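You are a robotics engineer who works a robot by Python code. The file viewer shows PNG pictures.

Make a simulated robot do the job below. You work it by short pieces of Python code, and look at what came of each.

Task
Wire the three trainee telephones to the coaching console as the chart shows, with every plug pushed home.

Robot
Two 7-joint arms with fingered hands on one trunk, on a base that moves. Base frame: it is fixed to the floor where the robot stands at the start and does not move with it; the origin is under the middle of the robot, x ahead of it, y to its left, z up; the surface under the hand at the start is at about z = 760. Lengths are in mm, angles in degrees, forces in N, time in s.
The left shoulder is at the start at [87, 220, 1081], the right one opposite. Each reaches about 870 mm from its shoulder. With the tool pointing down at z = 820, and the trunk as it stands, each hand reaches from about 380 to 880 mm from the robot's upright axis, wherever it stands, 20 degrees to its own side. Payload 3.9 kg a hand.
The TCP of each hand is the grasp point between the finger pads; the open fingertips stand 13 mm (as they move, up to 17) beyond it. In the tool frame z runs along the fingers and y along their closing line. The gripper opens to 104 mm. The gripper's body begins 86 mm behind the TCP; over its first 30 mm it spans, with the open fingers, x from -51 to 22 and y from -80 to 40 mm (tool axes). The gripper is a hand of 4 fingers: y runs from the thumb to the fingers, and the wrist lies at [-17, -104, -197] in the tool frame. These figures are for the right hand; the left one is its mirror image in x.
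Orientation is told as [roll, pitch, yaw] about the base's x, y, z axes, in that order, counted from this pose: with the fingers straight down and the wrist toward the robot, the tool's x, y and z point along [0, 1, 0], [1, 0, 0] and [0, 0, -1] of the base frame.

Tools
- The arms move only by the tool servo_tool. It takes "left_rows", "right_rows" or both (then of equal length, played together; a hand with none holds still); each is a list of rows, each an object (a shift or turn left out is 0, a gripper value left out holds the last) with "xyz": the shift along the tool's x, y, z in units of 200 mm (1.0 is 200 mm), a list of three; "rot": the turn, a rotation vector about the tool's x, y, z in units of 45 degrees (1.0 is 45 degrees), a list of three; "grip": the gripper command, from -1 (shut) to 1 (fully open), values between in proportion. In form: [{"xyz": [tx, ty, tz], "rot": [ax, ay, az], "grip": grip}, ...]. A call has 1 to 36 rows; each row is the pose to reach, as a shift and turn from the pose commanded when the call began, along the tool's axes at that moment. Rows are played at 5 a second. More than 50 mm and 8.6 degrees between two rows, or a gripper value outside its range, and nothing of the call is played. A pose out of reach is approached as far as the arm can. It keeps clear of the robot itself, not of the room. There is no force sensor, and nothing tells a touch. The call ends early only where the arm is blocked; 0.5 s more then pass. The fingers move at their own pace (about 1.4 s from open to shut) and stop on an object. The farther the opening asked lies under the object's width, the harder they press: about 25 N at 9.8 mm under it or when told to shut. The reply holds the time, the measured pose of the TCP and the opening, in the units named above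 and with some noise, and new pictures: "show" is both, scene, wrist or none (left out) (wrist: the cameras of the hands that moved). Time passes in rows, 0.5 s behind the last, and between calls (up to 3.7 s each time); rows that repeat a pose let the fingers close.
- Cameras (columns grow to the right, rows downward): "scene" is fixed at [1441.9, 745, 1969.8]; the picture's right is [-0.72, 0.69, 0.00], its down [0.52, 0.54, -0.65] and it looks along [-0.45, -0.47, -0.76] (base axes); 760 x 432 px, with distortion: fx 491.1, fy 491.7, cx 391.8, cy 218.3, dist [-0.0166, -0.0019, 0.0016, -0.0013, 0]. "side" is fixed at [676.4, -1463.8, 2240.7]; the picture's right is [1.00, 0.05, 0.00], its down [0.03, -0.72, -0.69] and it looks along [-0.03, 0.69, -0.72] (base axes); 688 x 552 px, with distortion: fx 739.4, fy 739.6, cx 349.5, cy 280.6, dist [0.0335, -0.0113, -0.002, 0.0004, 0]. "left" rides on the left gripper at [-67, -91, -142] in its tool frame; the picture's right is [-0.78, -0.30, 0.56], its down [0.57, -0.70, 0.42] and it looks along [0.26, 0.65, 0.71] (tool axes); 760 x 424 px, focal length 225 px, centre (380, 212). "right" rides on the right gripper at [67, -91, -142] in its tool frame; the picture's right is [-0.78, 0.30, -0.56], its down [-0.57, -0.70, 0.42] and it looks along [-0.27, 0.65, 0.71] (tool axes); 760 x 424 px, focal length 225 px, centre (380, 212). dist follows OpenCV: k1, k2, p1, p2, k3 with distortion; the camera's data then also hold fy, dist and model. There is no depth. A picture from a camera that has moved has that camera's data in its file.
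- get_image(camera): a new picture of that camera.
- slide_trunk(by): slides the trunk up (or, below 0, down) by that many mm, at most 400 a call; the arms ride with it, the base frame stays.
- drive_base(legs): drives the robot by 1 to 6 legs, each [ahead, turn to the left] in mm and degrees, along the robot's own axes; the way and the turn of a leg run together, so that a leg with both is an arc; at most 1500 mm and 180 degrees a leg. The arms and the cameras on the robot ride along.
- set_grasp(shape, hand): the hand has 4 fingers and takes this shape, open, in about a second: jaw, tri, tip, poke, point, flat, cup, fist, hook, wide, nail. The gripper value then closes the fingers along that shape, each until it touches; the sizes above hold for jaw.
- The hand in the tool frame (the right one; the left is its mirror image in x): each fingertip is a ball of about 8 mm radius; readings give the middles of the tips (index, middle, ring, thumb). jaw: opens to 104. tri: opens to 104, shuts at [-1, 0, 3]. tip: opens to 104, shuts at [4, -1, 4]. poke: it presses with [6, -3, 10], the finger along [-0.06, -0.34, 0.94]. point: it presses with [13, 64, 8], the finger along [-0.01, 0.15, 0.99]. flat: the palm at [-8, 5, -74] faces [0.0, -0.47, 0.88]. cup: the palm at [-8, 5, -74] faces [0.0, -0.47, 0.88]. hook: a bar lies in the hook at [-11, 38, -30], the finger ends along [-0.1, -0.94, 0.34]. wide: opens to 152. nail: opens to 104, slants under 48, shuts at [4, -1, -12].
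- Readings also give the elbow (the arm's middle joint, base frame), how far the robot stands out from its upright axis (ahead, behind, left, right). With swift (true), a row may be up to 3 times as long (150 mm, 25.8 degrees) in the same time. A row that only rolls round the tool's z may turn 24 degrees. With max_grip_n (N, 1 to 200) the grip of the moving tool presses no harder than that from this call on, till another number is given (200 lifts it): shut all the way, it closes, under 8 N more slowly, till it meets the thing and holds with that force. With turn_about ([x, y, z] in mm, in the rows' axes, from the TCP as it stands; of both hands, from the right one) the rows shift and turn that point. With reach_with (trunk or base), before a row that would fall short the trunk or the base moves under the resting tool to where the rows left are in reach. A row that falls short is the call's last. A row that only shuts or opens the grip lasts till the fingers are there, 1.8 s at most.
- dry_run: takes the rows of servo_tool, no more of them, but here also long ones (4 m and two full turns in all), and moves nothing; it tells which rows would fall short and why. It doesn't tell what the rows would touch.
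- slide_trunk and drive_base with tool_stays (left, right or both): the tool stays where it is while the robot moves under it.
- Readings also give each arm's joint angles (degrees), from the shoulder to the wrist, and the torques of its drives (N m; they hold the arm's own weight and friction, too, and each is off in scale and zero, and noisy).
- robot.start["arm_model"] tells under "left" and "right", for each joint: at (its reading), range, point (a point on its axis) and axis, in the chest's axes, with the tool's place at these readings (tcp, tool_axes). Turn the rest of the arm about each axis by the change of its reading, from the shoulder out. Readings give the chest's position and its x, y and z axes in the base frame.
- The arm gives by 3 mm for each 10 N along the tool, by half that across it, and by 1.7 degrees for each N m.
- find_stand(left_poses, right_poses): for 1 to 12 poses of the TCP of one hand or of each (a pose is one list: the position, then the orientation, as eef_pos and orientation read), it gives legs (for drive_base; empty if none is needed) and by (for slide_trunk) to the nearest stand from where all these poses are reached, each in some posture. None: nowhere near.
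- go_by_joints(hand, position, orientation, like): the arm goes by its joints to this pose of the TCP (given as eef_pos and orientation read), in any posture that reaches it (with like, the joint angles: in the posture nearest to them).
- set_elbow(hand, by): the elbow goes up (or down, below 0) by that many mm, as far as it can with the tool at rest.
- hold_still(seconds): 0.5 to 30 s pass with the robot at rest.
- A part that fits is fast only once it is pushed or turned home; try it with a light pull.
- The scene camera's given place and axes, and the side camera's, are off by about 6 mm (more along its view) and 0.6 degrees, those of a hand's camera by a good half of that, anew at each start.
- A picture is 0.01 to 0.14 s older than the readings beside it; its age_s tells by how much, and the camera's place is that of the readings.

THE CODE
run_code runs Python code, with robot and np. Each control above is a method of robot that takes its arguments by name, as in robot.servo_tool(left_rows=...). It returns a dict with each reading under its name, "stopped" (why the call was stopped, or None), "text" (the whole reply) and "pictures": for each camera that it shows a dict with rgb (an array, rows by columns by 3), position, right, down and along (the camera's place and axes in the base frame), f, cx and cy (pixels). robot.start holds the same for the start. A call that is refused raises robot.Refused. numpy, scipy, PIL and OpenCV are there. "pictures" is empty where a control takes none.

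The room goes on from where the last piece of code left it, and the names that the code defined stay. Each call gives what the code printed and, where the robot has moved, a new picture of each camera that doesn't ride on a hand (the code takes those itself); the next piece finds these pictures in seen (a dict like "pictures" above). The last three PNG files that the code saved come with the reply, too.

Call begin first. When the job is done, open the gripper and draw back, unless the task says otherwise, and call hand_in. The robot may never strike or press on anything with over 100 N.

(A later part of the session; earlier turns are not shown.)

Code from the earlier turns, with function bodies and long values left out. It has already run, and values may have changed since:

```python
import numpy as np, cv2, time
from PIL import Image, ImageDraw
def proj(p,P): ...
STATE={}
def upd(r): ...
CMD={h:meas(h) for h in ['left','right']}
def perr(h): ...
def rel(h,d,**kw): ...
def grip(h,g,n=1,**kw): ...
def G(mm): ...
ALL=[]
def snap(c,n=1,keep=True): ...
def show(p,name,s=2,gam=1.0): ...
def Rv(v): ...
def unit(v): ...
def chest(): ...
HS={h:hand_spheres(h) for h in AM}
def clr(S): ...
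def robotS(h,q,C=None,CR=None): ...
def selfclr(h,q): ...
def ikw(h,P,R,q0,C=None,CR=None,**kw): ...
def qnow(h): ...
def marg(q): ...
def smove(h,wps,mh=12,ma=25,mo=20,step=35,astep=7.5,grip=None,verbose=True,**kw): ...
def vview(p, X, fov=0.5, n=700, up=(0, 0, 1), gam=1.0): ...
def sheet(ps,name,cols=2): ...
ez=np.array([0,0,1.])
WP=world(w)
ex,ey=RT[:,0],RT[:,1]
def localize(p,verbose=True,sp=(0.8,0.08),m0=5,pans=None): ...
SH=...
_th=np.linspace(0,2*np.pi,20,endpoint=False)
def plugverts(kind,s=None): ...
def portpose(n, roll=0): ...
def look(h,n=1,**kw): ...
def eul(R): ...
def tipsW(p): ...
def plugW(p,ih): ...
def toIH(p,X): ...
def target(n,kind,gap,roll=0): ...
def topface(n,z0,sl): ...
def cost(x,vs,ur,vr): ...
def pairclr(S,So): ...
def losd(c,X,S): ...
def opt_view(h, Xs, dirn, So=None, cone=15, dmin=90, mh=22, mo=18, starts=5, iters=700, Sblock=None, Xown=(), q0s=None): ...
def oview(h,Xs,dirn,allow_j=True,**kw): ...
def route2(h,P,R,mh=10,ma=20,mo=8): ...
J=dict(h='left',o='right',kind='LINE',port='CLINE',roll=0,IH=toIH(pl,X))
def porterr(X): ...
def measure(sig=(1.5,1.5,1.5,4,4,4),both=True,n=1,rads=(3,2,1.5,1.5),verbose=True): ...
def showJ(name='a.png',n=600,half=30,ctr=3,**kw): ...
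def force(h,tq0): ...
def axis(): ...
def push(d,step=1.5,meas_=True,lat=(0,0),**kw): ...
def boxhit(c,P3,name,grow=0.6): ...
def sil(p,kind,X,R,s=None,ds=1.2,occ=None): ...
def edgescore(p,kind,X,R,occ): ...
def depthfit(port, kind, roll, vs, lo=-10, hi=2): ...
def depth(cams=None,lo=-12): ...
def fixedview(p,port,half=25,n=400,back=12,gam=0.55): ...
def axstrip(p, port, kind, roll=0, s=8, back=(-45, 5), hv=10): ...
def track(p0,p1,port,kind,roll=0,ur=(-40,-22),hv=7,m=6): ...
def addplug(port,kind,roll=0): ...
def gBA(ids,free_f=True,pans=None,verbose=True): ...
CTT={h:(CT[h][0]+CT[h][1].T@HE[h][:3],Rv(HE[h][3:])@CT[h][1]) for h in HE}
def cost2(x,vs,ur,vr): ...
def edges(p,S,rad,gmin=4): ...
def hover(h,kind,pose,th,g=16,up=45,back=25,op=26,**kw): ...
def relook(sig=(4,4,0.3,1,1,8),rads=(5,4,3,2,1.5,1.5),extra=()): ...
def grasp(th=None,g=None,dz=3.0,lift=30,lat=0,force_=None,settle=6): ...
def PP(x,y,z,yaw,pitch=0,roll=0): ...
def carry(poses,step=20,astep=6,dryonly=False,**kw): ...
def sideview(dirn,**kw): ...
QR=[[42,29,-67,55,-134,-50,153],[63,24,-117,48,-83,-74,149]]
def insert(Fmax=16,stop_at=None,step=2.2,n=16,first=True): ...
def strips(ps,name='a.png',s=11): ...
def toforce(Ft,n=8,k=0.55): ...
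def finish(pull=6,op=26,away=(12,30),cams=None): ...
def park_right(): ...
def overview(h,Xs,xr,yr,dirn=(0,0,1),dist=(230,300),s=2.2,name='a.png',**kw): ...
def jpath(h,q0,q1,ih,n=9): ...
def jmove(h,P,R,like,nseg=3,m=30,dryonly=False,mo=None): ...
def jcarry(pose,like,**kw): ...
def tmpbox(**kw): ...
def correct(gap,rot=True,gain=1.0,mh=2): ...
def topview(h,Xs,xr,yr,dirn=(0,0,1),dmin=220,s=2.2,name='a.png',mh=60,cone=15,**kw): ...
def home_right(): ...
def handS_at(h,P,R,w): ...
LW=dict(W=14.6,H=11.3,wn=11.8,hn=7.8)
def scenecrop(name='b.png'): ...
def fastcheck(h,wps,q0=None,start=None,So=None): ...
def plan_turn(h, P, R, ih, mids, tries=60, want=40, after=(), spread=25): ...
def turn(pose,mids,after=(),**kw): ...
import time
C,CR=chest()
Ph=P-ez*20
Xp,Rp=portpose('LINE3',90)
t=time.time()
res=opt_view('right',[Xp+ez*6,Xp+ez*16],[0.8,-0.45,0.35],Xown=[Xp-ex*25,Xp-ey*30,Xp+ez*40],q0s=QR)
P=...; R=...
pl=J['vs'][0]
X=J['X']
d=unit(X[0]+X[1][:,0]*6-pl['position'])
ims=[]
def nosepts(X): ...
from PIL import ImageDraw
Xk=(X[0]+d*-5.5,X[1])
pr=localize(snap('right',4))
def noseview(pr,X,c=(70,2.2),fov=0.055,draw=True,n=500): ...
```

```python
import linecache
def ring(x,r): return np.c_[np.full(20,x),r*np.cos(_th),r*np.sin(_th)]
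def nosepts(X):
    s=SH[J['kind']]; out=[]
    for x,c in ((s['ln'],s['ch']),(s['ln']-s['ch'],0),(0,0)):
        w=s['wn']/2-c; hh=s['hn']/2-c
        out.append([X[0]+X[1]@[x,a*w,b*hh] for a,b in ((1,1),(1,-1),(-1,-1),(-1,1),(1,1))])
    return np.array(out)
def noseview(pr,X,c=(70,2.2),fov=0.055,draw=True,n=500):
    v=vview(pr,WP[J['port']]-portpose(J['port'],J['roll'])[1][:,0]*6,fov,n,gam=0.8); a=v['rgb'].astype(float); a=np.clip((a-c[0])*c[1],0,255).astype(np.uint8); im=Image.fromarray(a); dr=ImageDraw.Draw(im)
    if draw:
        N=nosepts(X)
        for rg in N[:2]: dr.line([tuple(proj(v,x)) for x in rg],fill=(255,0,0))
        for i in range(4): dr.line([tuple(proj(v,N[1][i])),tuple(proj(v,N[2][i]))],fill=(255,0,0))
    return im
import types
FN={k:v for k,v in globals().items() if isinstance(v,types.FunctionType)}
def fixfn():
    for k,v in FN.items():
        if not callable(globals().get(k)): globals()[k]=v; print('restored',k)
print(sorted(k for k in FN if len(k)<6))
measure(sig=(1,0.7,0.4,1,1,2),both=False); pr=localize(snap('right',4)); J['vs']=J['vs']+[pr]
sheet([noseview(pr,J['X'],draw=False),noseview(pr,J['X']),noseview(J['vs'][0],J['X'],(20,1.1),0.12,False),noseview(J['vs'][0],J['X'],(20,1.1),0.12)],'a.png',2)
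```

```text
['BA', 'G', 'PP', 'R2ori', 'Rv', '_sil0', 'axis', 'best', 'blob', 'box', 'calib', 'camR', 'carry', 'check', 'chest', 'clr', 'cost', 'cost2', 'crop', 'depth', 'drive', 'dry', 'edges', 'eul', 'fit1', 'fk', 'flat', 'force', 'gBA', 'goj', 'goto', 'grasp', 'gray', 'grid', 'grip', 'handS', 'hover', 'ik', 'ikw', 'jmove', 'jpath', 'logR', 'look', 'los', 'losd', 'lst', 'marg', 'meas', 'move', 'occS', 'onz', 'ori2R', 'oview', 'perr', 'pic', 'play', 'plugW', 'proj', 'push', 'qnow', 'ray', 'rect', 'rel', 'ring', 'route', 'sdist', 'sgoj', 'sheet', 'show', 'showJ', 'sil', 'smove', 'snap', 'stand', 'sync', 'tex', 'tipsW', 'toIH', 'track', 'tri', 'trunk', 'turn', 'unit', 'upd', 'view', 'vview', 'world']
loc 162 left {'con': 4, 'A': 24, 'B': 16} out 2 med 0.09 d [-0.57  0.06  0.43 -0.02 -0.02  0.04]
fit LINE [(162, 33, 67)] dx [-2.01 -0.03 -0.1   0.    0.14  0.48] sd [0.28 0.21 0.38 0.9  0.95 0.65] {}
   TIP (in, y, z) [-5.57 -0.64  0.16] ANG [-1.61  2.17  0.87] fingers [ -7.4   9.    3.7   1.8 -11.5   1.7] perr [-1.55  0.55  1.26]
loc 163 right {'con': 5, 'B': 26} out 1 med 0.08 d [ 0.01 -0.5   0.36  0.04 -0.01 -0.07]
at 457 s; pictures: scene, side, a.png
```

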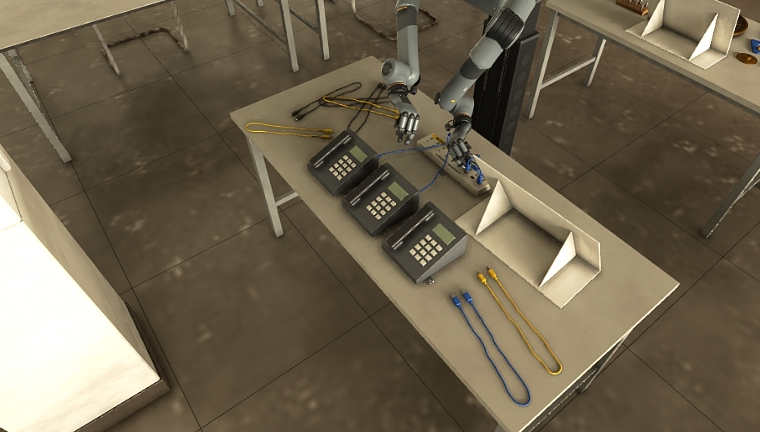

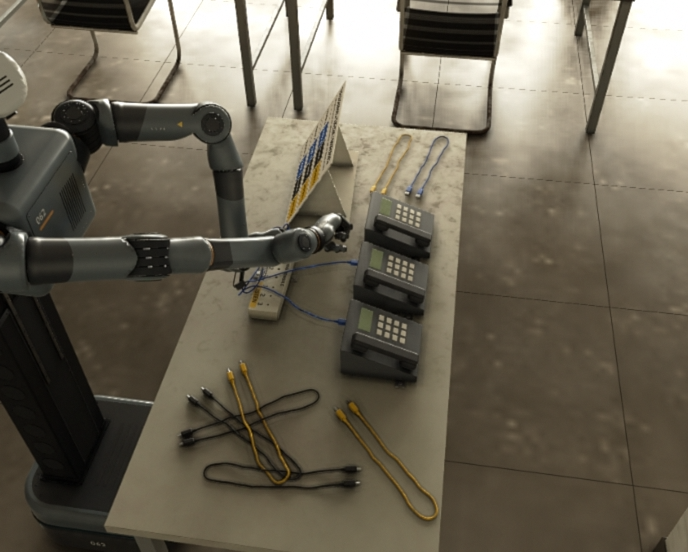

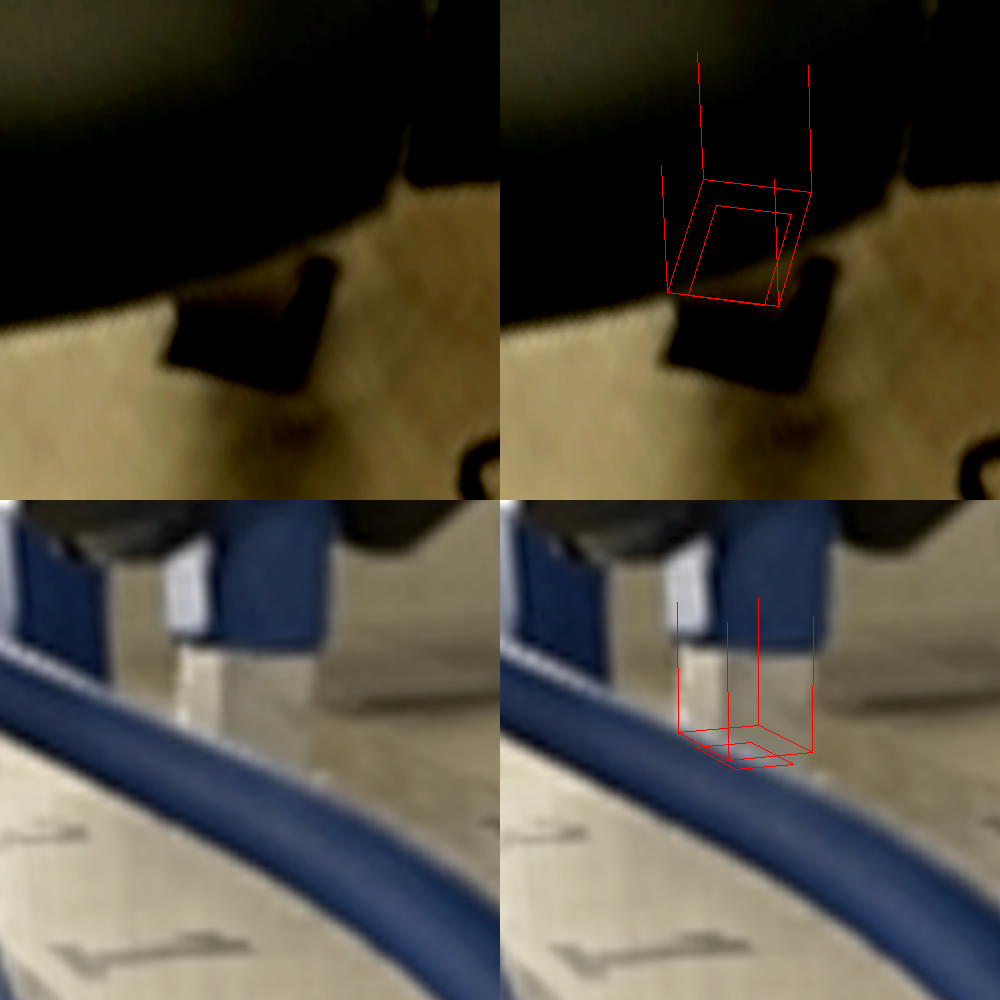

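```python
_sil1=sil; CUT=[None]
def sil(p,kind,X,R,s=None,ds=1.2,occ=None):
    S=_sil1(p,kind,X,R,s,ds,occ)
    if not S or CUT[0] is None: return S
    Vs=plugverts(kind,s); return [a for a in S if (Vs[a[0]][a[1]]*(1-a[3])+Vs[a[0]][a[2]]*a[3])[0]<CUT[0]]
FN['sil']=sil
CUT[0]=5
J['IH']=toIH(pl,Xk)
measure(sig=(0.7,0.7,0.3,1,1,2),both=False)
ok=insert(Fmax=15); print(ok)
pr=localize(snap('right',2)); J['vs']=J['vs']+[pr]; showJ(n=600,half=35,ctr=-4)
```

```text
loc 164 left {'con': 4, 'A': 24, 'B': 15} out 3 med 0.10 d [-0.55  0.04  0.42 -0.02 -0.03  0.04]
fit LINE [(164, 30, 42)] dx [ 0.19 -0.06 -0.02  0.34  0.02  0.44] sd [0.43 0.17 0.29 0.89 0.98 0.66] {}
   TIP (in, y, z) [-3.35 -0.66  0.24] ANG [-1.27  2.06  0.82] fingers [ -7.4   9.    3.7   1.8 -11.5   1.7] perr [-1.55  0.55  1.26]
adv 2.2 F [-0.7 -0.6 -0.2] rigid [0.6 1.1 0.6] fit [2.  0.6 0.5] [-1.3  2.1  0.2] thumb [5.3, -11.4, 2.1] 2.9
adv 4.4 F [ 1.5 -3.5 -0.6] rigid [2.8 2.4 0.7] fit [3.3 2.3 0.7] [-1.2  2.1  0.8] thumb [5.6, -8.2, 1.3] 2.7
adv 6.6 F [ 2.4 -4.3 -0.5] rigid [3.8 3.6 0.8] fit [4.2 3.  0.7] [-1.3  2.1  0.2] thumb [7.1, -7.0, 0.3] 2.7
adv 8.8 F [ 3.9 -5.4 -0.5] rigid [4.9 4.6 1.3] fit [4.7 3.7 1.3] [-1.3  2.3 -0.8] thumb [8.6, -7.2, 0.4] 2.4
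adv 11.0 F [ 5.4 -6.  -1.3] rigid [6.3 6.  1.1] fit [7.4 5.  1. ] [-1.3  2.3 -0.7] thumb [8.0, -5.9, -0.4] 2.4
adv 13.2 F [ 6.2 -6.5 -1.8] rigid [8.2 7.4 1.5] fit [7.2 6.4 1.6] [-1.3  2.2 -0.8] thumb [8.5, -4.7, 0.0] 2.4
adv 15.4 F [ 6.8 -6.8 -0.7] rigid [9.5 7.8 1.7] fit [6.6 7.3 1.9] [-1.3  2.2 -1. ] thumb [9.5, -3.7, -0.7] 2.4
adv 17.6 F [ 5.1 -6.8 -2.7] rigid [12.7  8.9  2.8] fit [8.6 8.5 3. ] [-1.3  2.1 -1.2] thumb [11.5, -2.2, -1.9] 1.3
adv 19.8 F [ 4.6 -8.  -2.3] rigid [14.7  9.4  3.3] fit [11.2  8.9  3.5] [-1.3  2.2 -1.3] thumb [11.7, 0.0, -1.4] 0.5
adv 22.0 F [ 6.8 -9.2 -2. ] rigid [16.5 10.3  3.6] fit [13.5  9.8  3.7] [-1.3  2.2 -0.3] thumb [13.3, -0.1, -3.5] 0.3
adv 24.2 F [ 8.8 -9.9 -1.6] rigid [17.7 11.2  4. ] fit [14.8 10.6  4.1] [-1.3  2.3 -0.2] thumb [12.9, 0.9, -3.7] 0.3
slipping?
False
loc 176 right {'con': 2, 'B': 26} out 1 med 0.07 d [ 0.1  -0.76  0.63  0.05 -0.04 -0.04]
at 472 s; pictures: scene, side, a.png
```

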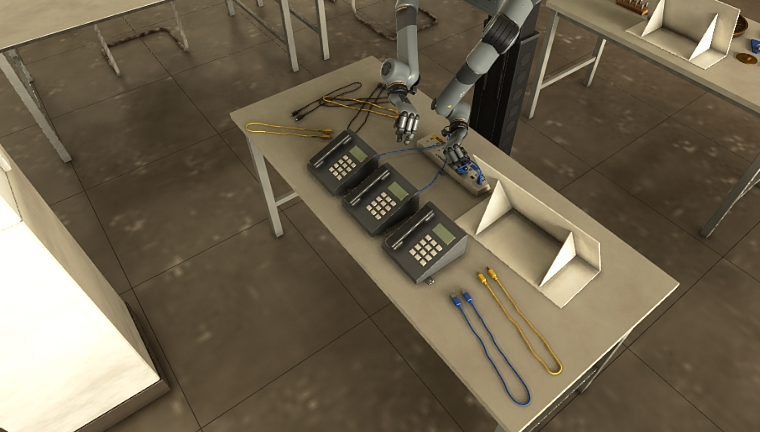

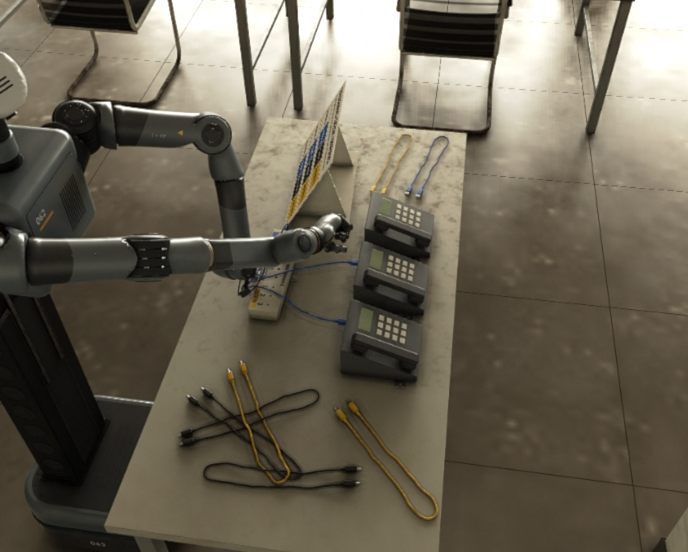

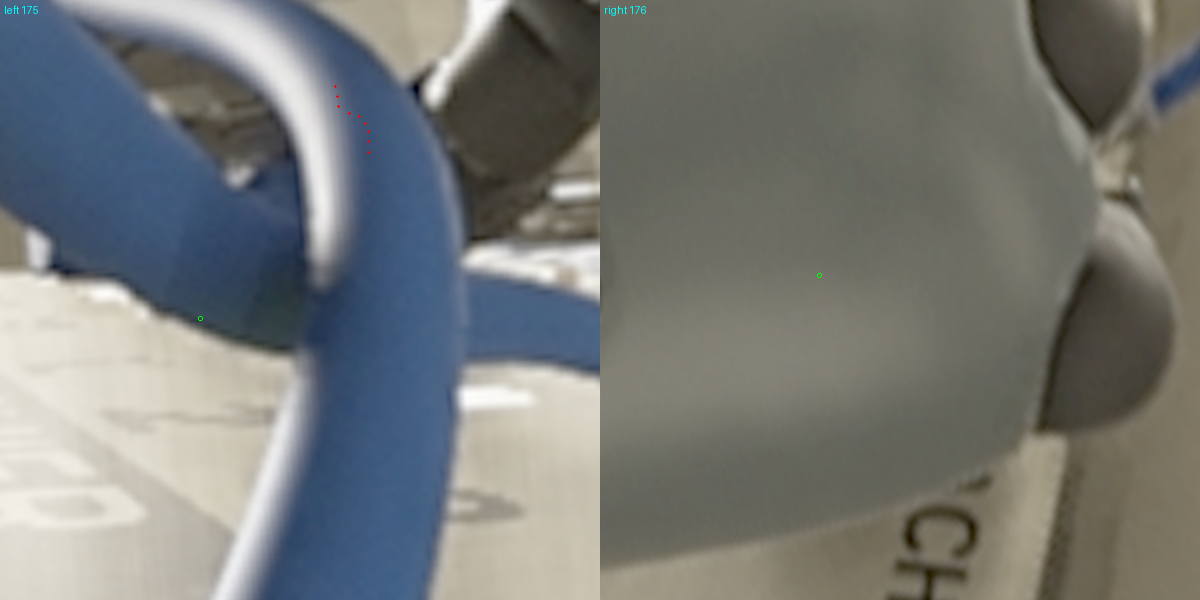

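```python
ps=[ALL[164]]+J['pics']
sheet([vview(p,WP['LINE3']+ez*15,0.22,400,gam=0.6) for p in ps],'a.png',4)
show(ps[-1],'b.png',1.6,gam=0.7); scenecrop('c.png')
for p in ps: print(p['id'],np.array(p['state']['left_fingertips'])[[0,3]].ravel(),p['state']['left_eef_pos'],p['state']['left_orientation'],p['state']['left_joint angles'])
print(perr('left'))
```

```text
164 [ -7.4   9.    3.7   1.8 -11.5   1.7] [425.4, 41.7, 827.2] [50.8, -20.5, 4.5] [78.1, 42.7, -132.4, 93.6, -154.6, 91.7, -70.9]
165 [ -6.1   8.2   4.2   5.3 -11.4   2.1] [425.7, 40.5, 823.0] [50.8, -20.5, 4.5] [77.5, 42.2, -132.2, 92.5, -154.7, 91.4, -70.9]
166 [-6.1  8.2  4.2  5.6 -8.2  1.3] [427.3, 40.0, 820.7] [50.6, -20.8, 4.6] [77.2, 42.0, -132.2, 92.0, -154.9, 91.3, -70.7]
167 [-6.1  8.2  4.2  7.1 -7.   0.3] [429.0, 39.6, 819.9] [50.6, -20.7, 4.5] [77.0, 41.8, -132.1, 91.5, -154.9, 91.2, -70.7]
168 [-6.1  8.2  4.2  8.6 -7.2  0.4] [430.0, 40.1, 819.1] [50.6, -20.8, 4.5] [76.7, 41.5, -132.0, 91.1, -154.9, 91.2, -70.7]
169 [-6.1  8.2  4.2  8.  -5.9 -0.4] [430.1, 39.1, 817.4] [50.7, -21.0, 4.5] [76.5, 41.3, -131.9, 90.6, -155.0, 91.0, -70.7]
170 [-6.1  8.2  4.2  8.5 -4.7  0. ] [432.9, 38.9, 814.7] [50.7, -21.1, 4.5] [76.2, 41.0, -131.8, 89.9, -155.0, 90.8, -70.8]
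171 [-6.1  8.2  4.2  9.5 -3.7 -0.7] [433.0, 38.0, 814.3] [50.6, -21.1, 4.3] [76.0, 40.8, -131.7, 89.6, -155.1, 90.8, -70.8]
172 [-7.5  6.3  3.9 11.5 -2.2 -1.9] [433.4, 38.3, 811.9] [50.6, -20.9, 4.4] [75.6, 40.5, -131.6, 88.9, -155.1, 90.5, -70.9]
173 [-7.6  4.   2.5 11.7  0.  -1.4] [433.3, 37.6, 809.4] [50.7, -21.0, 4.4] [75.3, 40.1, -131.5, 88.3, -155.1, 90.4, -70.9]
174 [-7.6  4.   2.5 13.3 -0.1 -3.5] [435.3, 37.1, 807.7] [50.8, -21.0, 4.4] [75.0, 39.8, -131.4, 87.7, -155.1, 90.3, -71.0]
175 [-6.8  2.3  3.7 12.9  0.9 -3.7] [436.1, 36.5, 805.8] [50.8, -21.2, 4.4] [74.7, 39.5, -131.3, 87.2, -155.1, 90.3, -71.1]
(array([ 4.17, -2.62,  6.21]), array([ 0.13, -0.6 , -0.15]))
at 472 s; pictures: a.png, b.png, c.png
```

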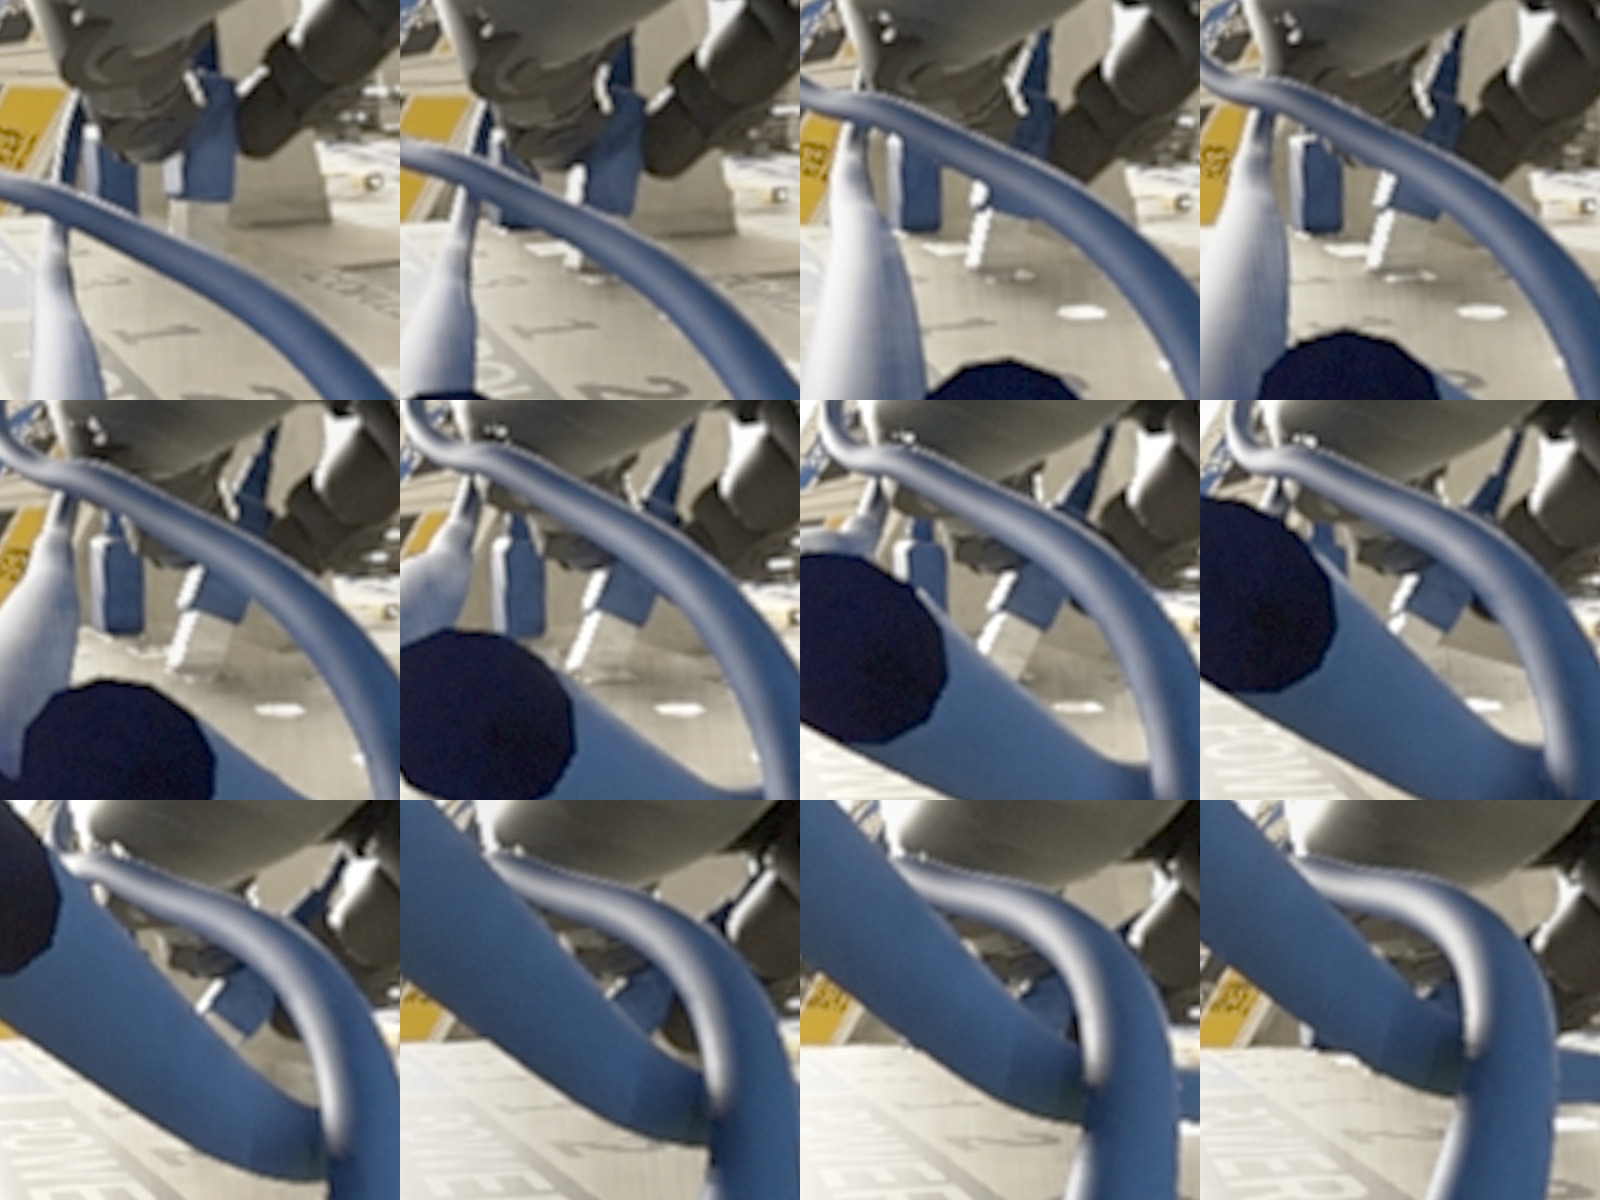

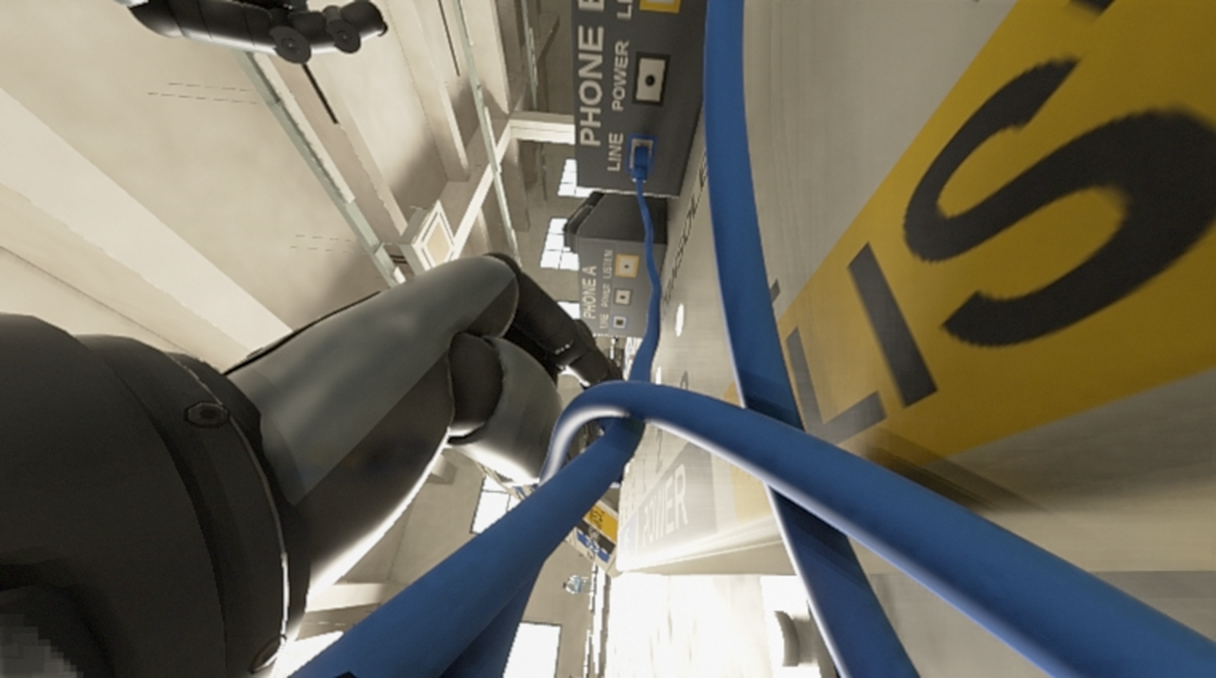

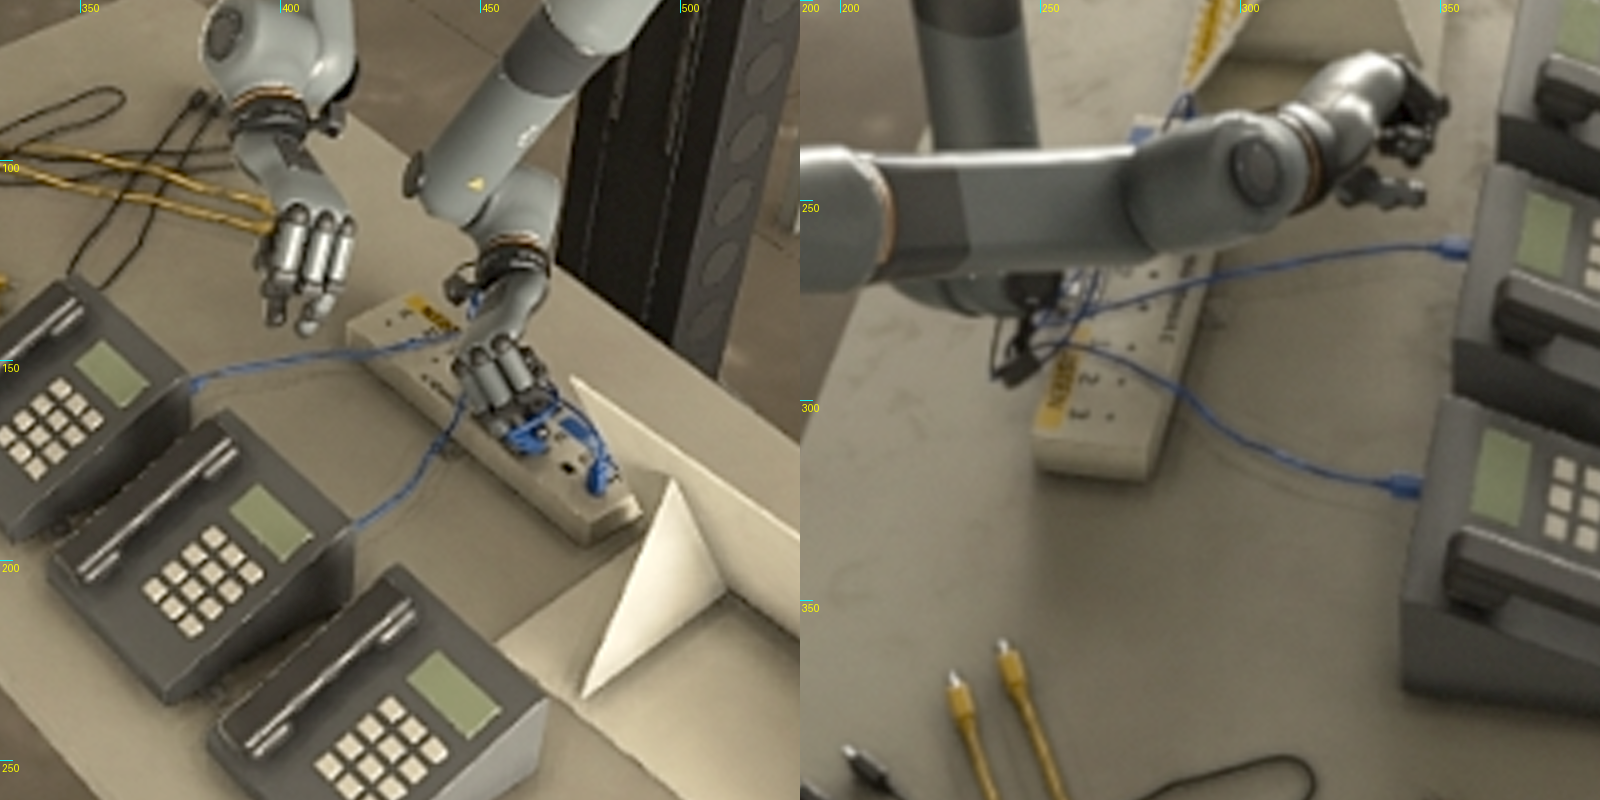

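```python
CUT[0]=None
rel('left',[2,-1,12],step=3,verbose=False); print(perr('left')[0],np.array(STATE['left_fingertips'])[[0,3]].ravel(),STATE['left_finger_gap'])
p1=look('left')
rel('left',[0,0,25],step=5,verbose=False); print(perr('left')[0],np.array(STATE['left_fingertips'])[[0,3]].ravel(),STATE['left_finger_gap'])
p2=look('left')
sheet([vview(p,WP['LINE3']+ez*z,0.25,700,gam=0.6) for p,z in ((p1,15),(p2,30))],'a.png',2); scenecrop('b.png')
```

```text
[-2.03 -0.92 -0.39] [ -6.5 -12.4  -4.5   4.2   7.8  -4.1] 3.3
loc 177 left {'con': 3, 'A': 23, 'B': 16} out 2 med 0.10 d [ 0.25  0.09  0.17  0.01  0.   -0.02]
[-1.33  1.38  0.91] [ -5.7 -12.6  -1.4   4.5   5.5  -2.1] 0.0
loc 178 left {'con': 4, 'A': 23, 'B': 16} out 4 med 0.09 d [ 0.16  0.14 -0.38  0.02 -0.07 -0.03]
at 477 s; pictures: scene, side, a.png, b.png
```

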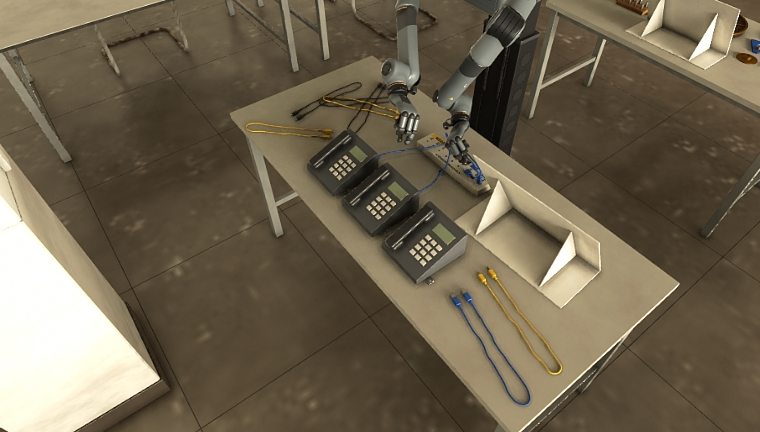

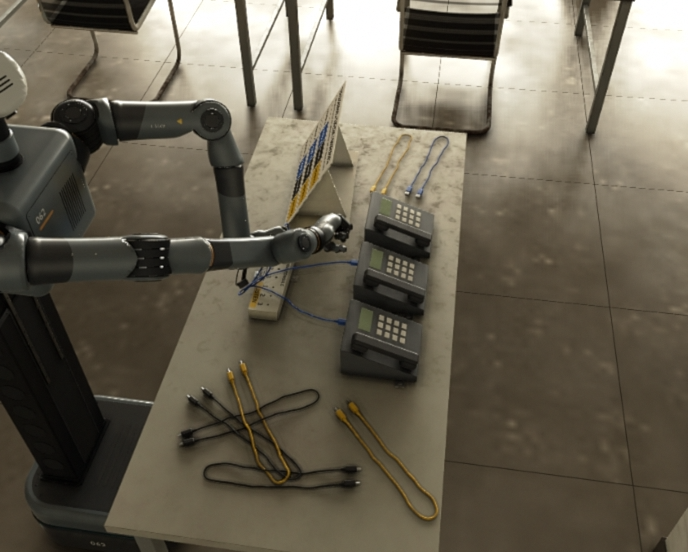

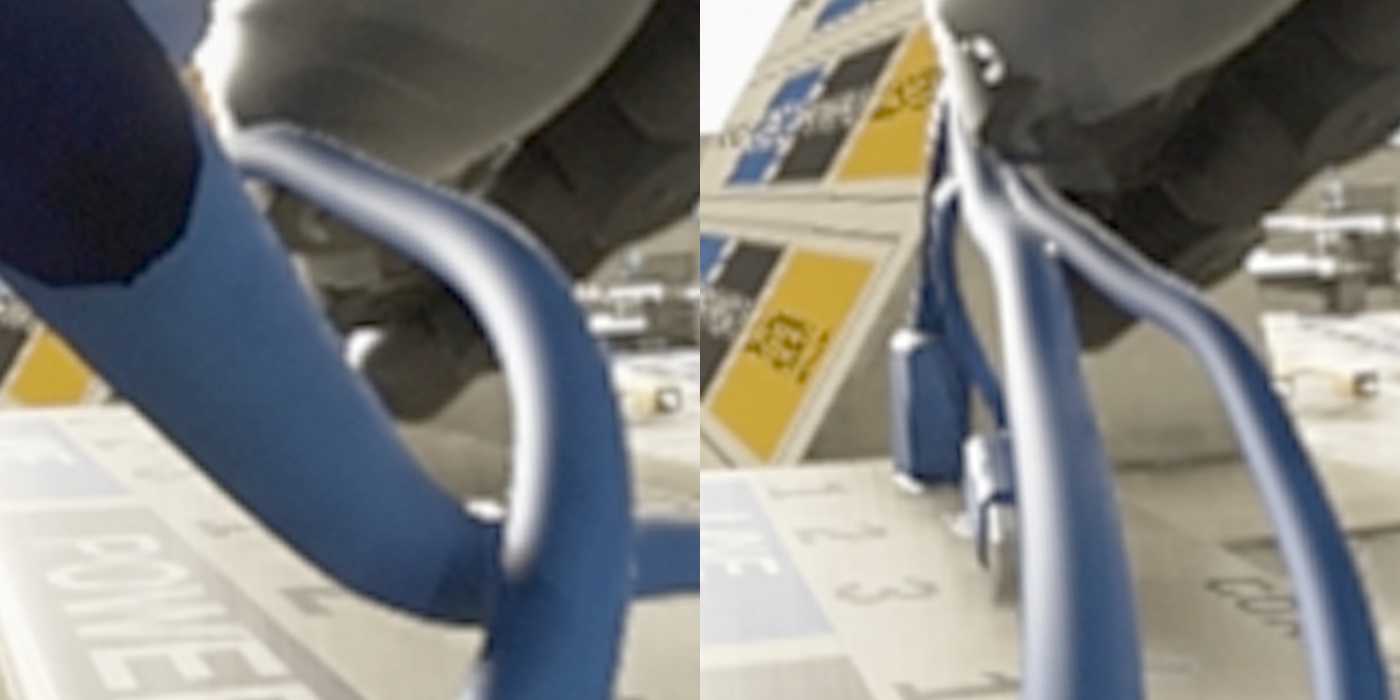

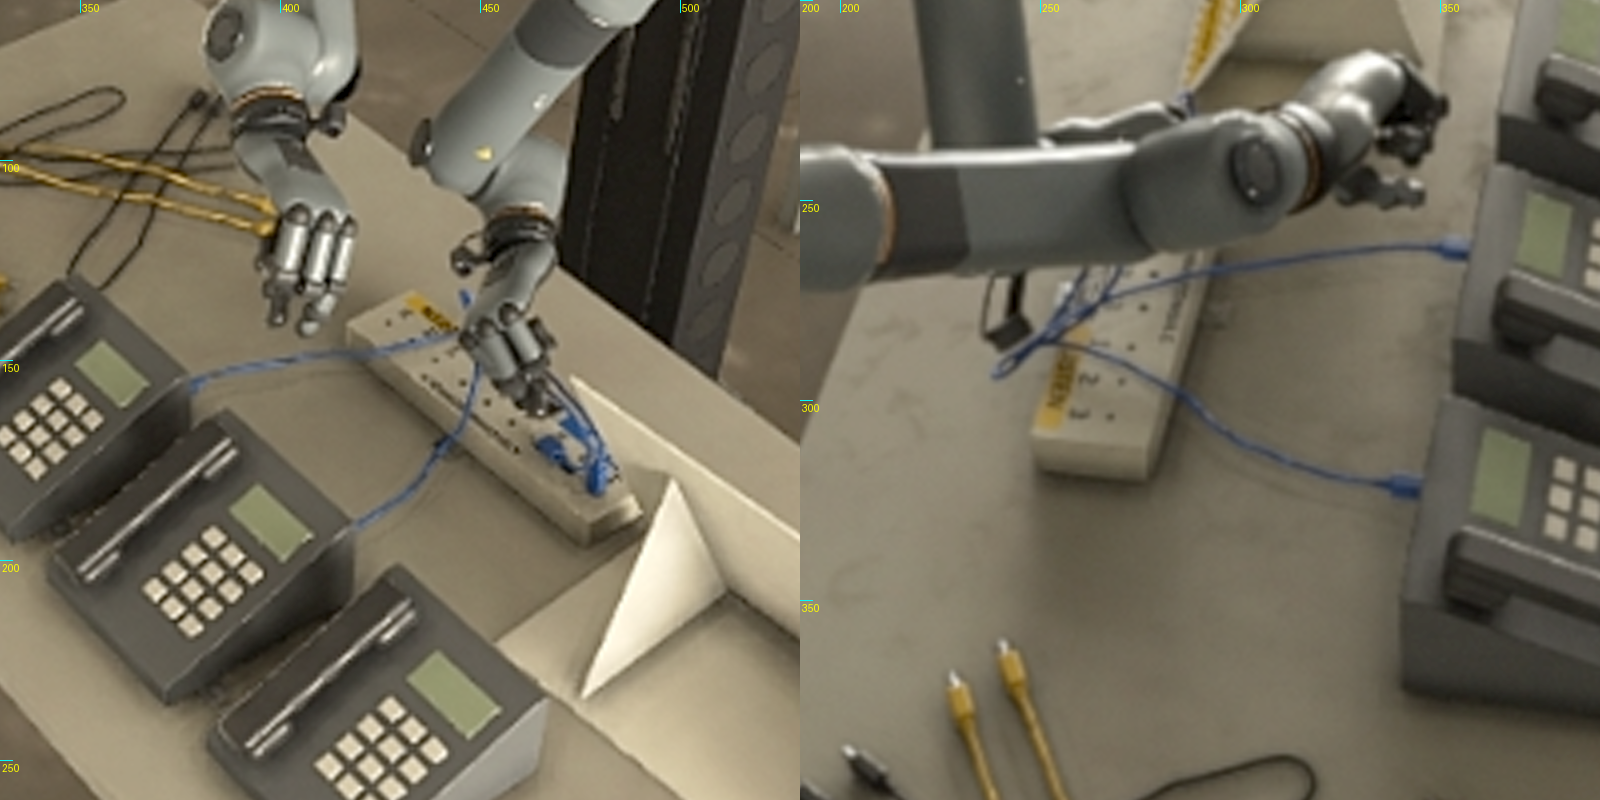

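```python
SH['LINE'].update(LW)
smove('left',[(CMD['left'][0]+[10,0,70],CMD['left'][1])],mh=5,mo=10,step=15,verbose=False)
print(grip('left',G(40),3),STATE['left_fingertips'])
p=look('left'); show(p,'a.png',1.6,gam=0.7); pr=localize(snap('right')); 
sheet([vview(pr,WP['LINE2'],0.25,700,gam=0.7),vview(p,WP['LINE2'],0.25,700,gam=0.7)],'b.png',2); scenecrop('c.png')
```

```text
37.6 [[-8.5, 26.3, 5.2], [11.8, -4.0, -45.4], [30.2, -7.2, -53.5], [-0.4, -29.5, 3.3]]
loc 179 left {'con': 15, 'A': 19, 'B': 17} out 4 med 0.11 d [ 0.05  0.98 -0.68  0.02 -0.    0.01]
loc 180 right {'con': 3, 'B': 26} out 2 med 0.09 d [ 0.11 -0.46 -0.19  0.03 -0.   -0.02]
at 483 s; pictures: scene, side, a.png, b.png, c.png
```

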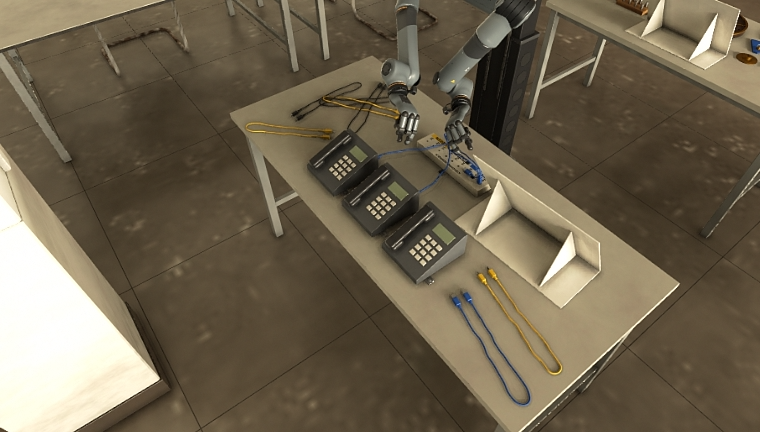

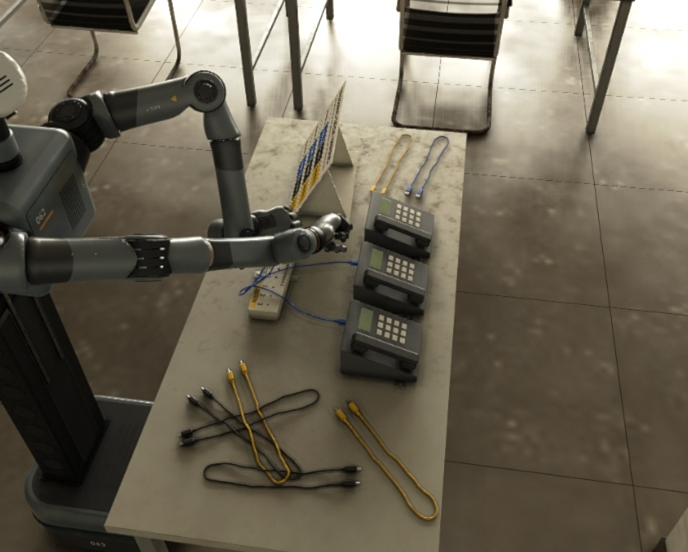

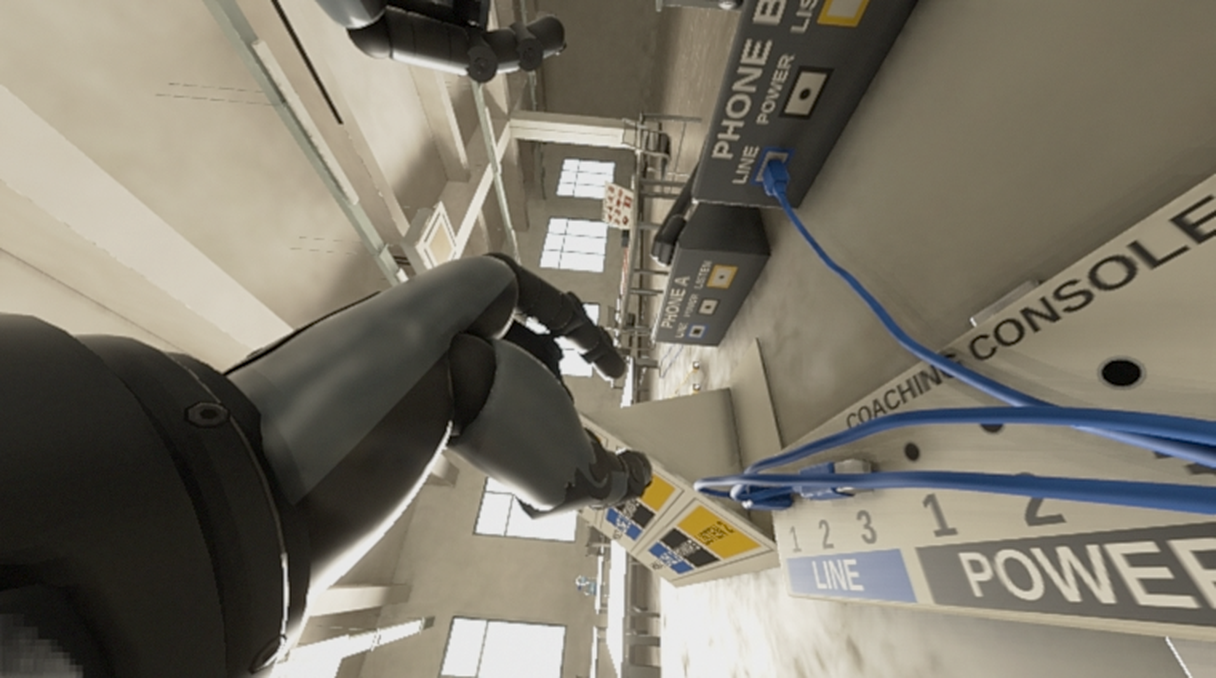

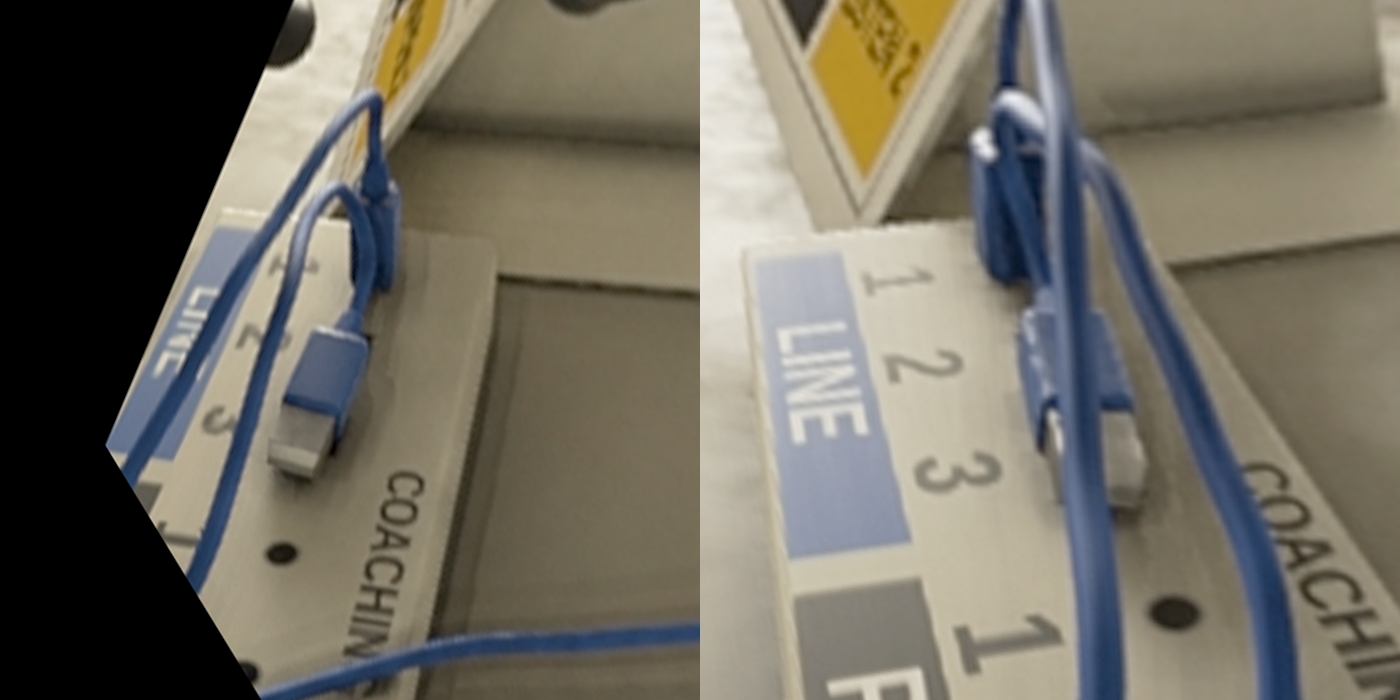

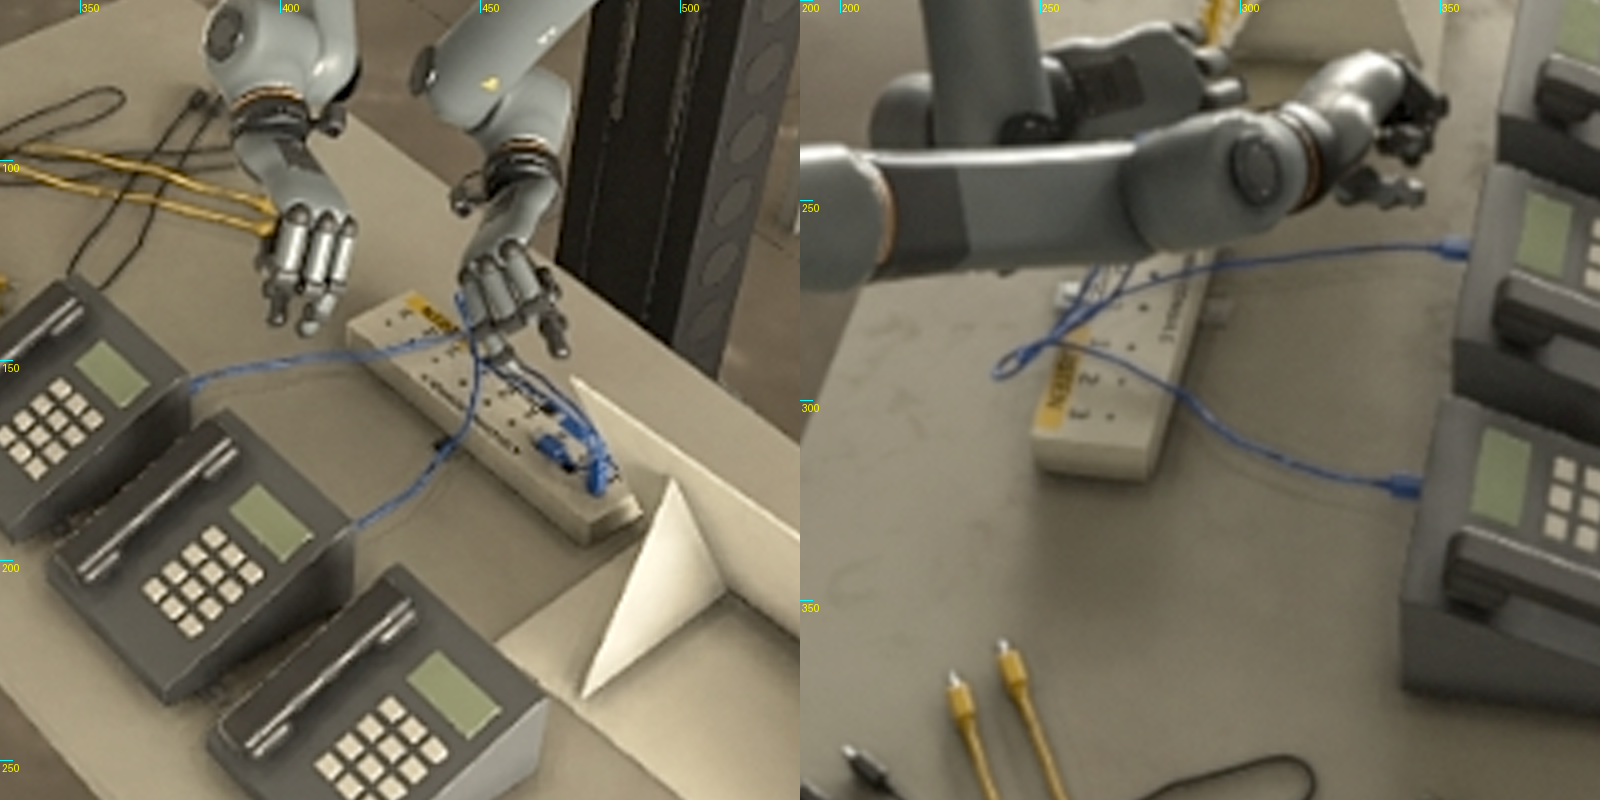

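```python
park_right()
pt=topview('left',[[330,-130,800],[420,80,800],[600,-100,780],[300,-50,780]],(250,660),(-260,160),dmin=230,s=2.6,mh=70)
print(qnow('left'),CMD['left'][0])
```

```text
cand 4.81 pen 0.0 L 233 ang 16 [421.  29. 893.] [30. 27. -8.] [  94.   72. -128.   95. -108.   50. -145.]
loc 181 left {'con': 28, 'B': 27} out 0 med 0.07 d [-0.17 -0.26  0.59 -0.    0.   -0.04]
[  90.9   73.  -123.2   95.5 -110.5   52.  -145.6] [421.06  28.55 892.51]
at 489 s; pictures: scene, side, a.png
```

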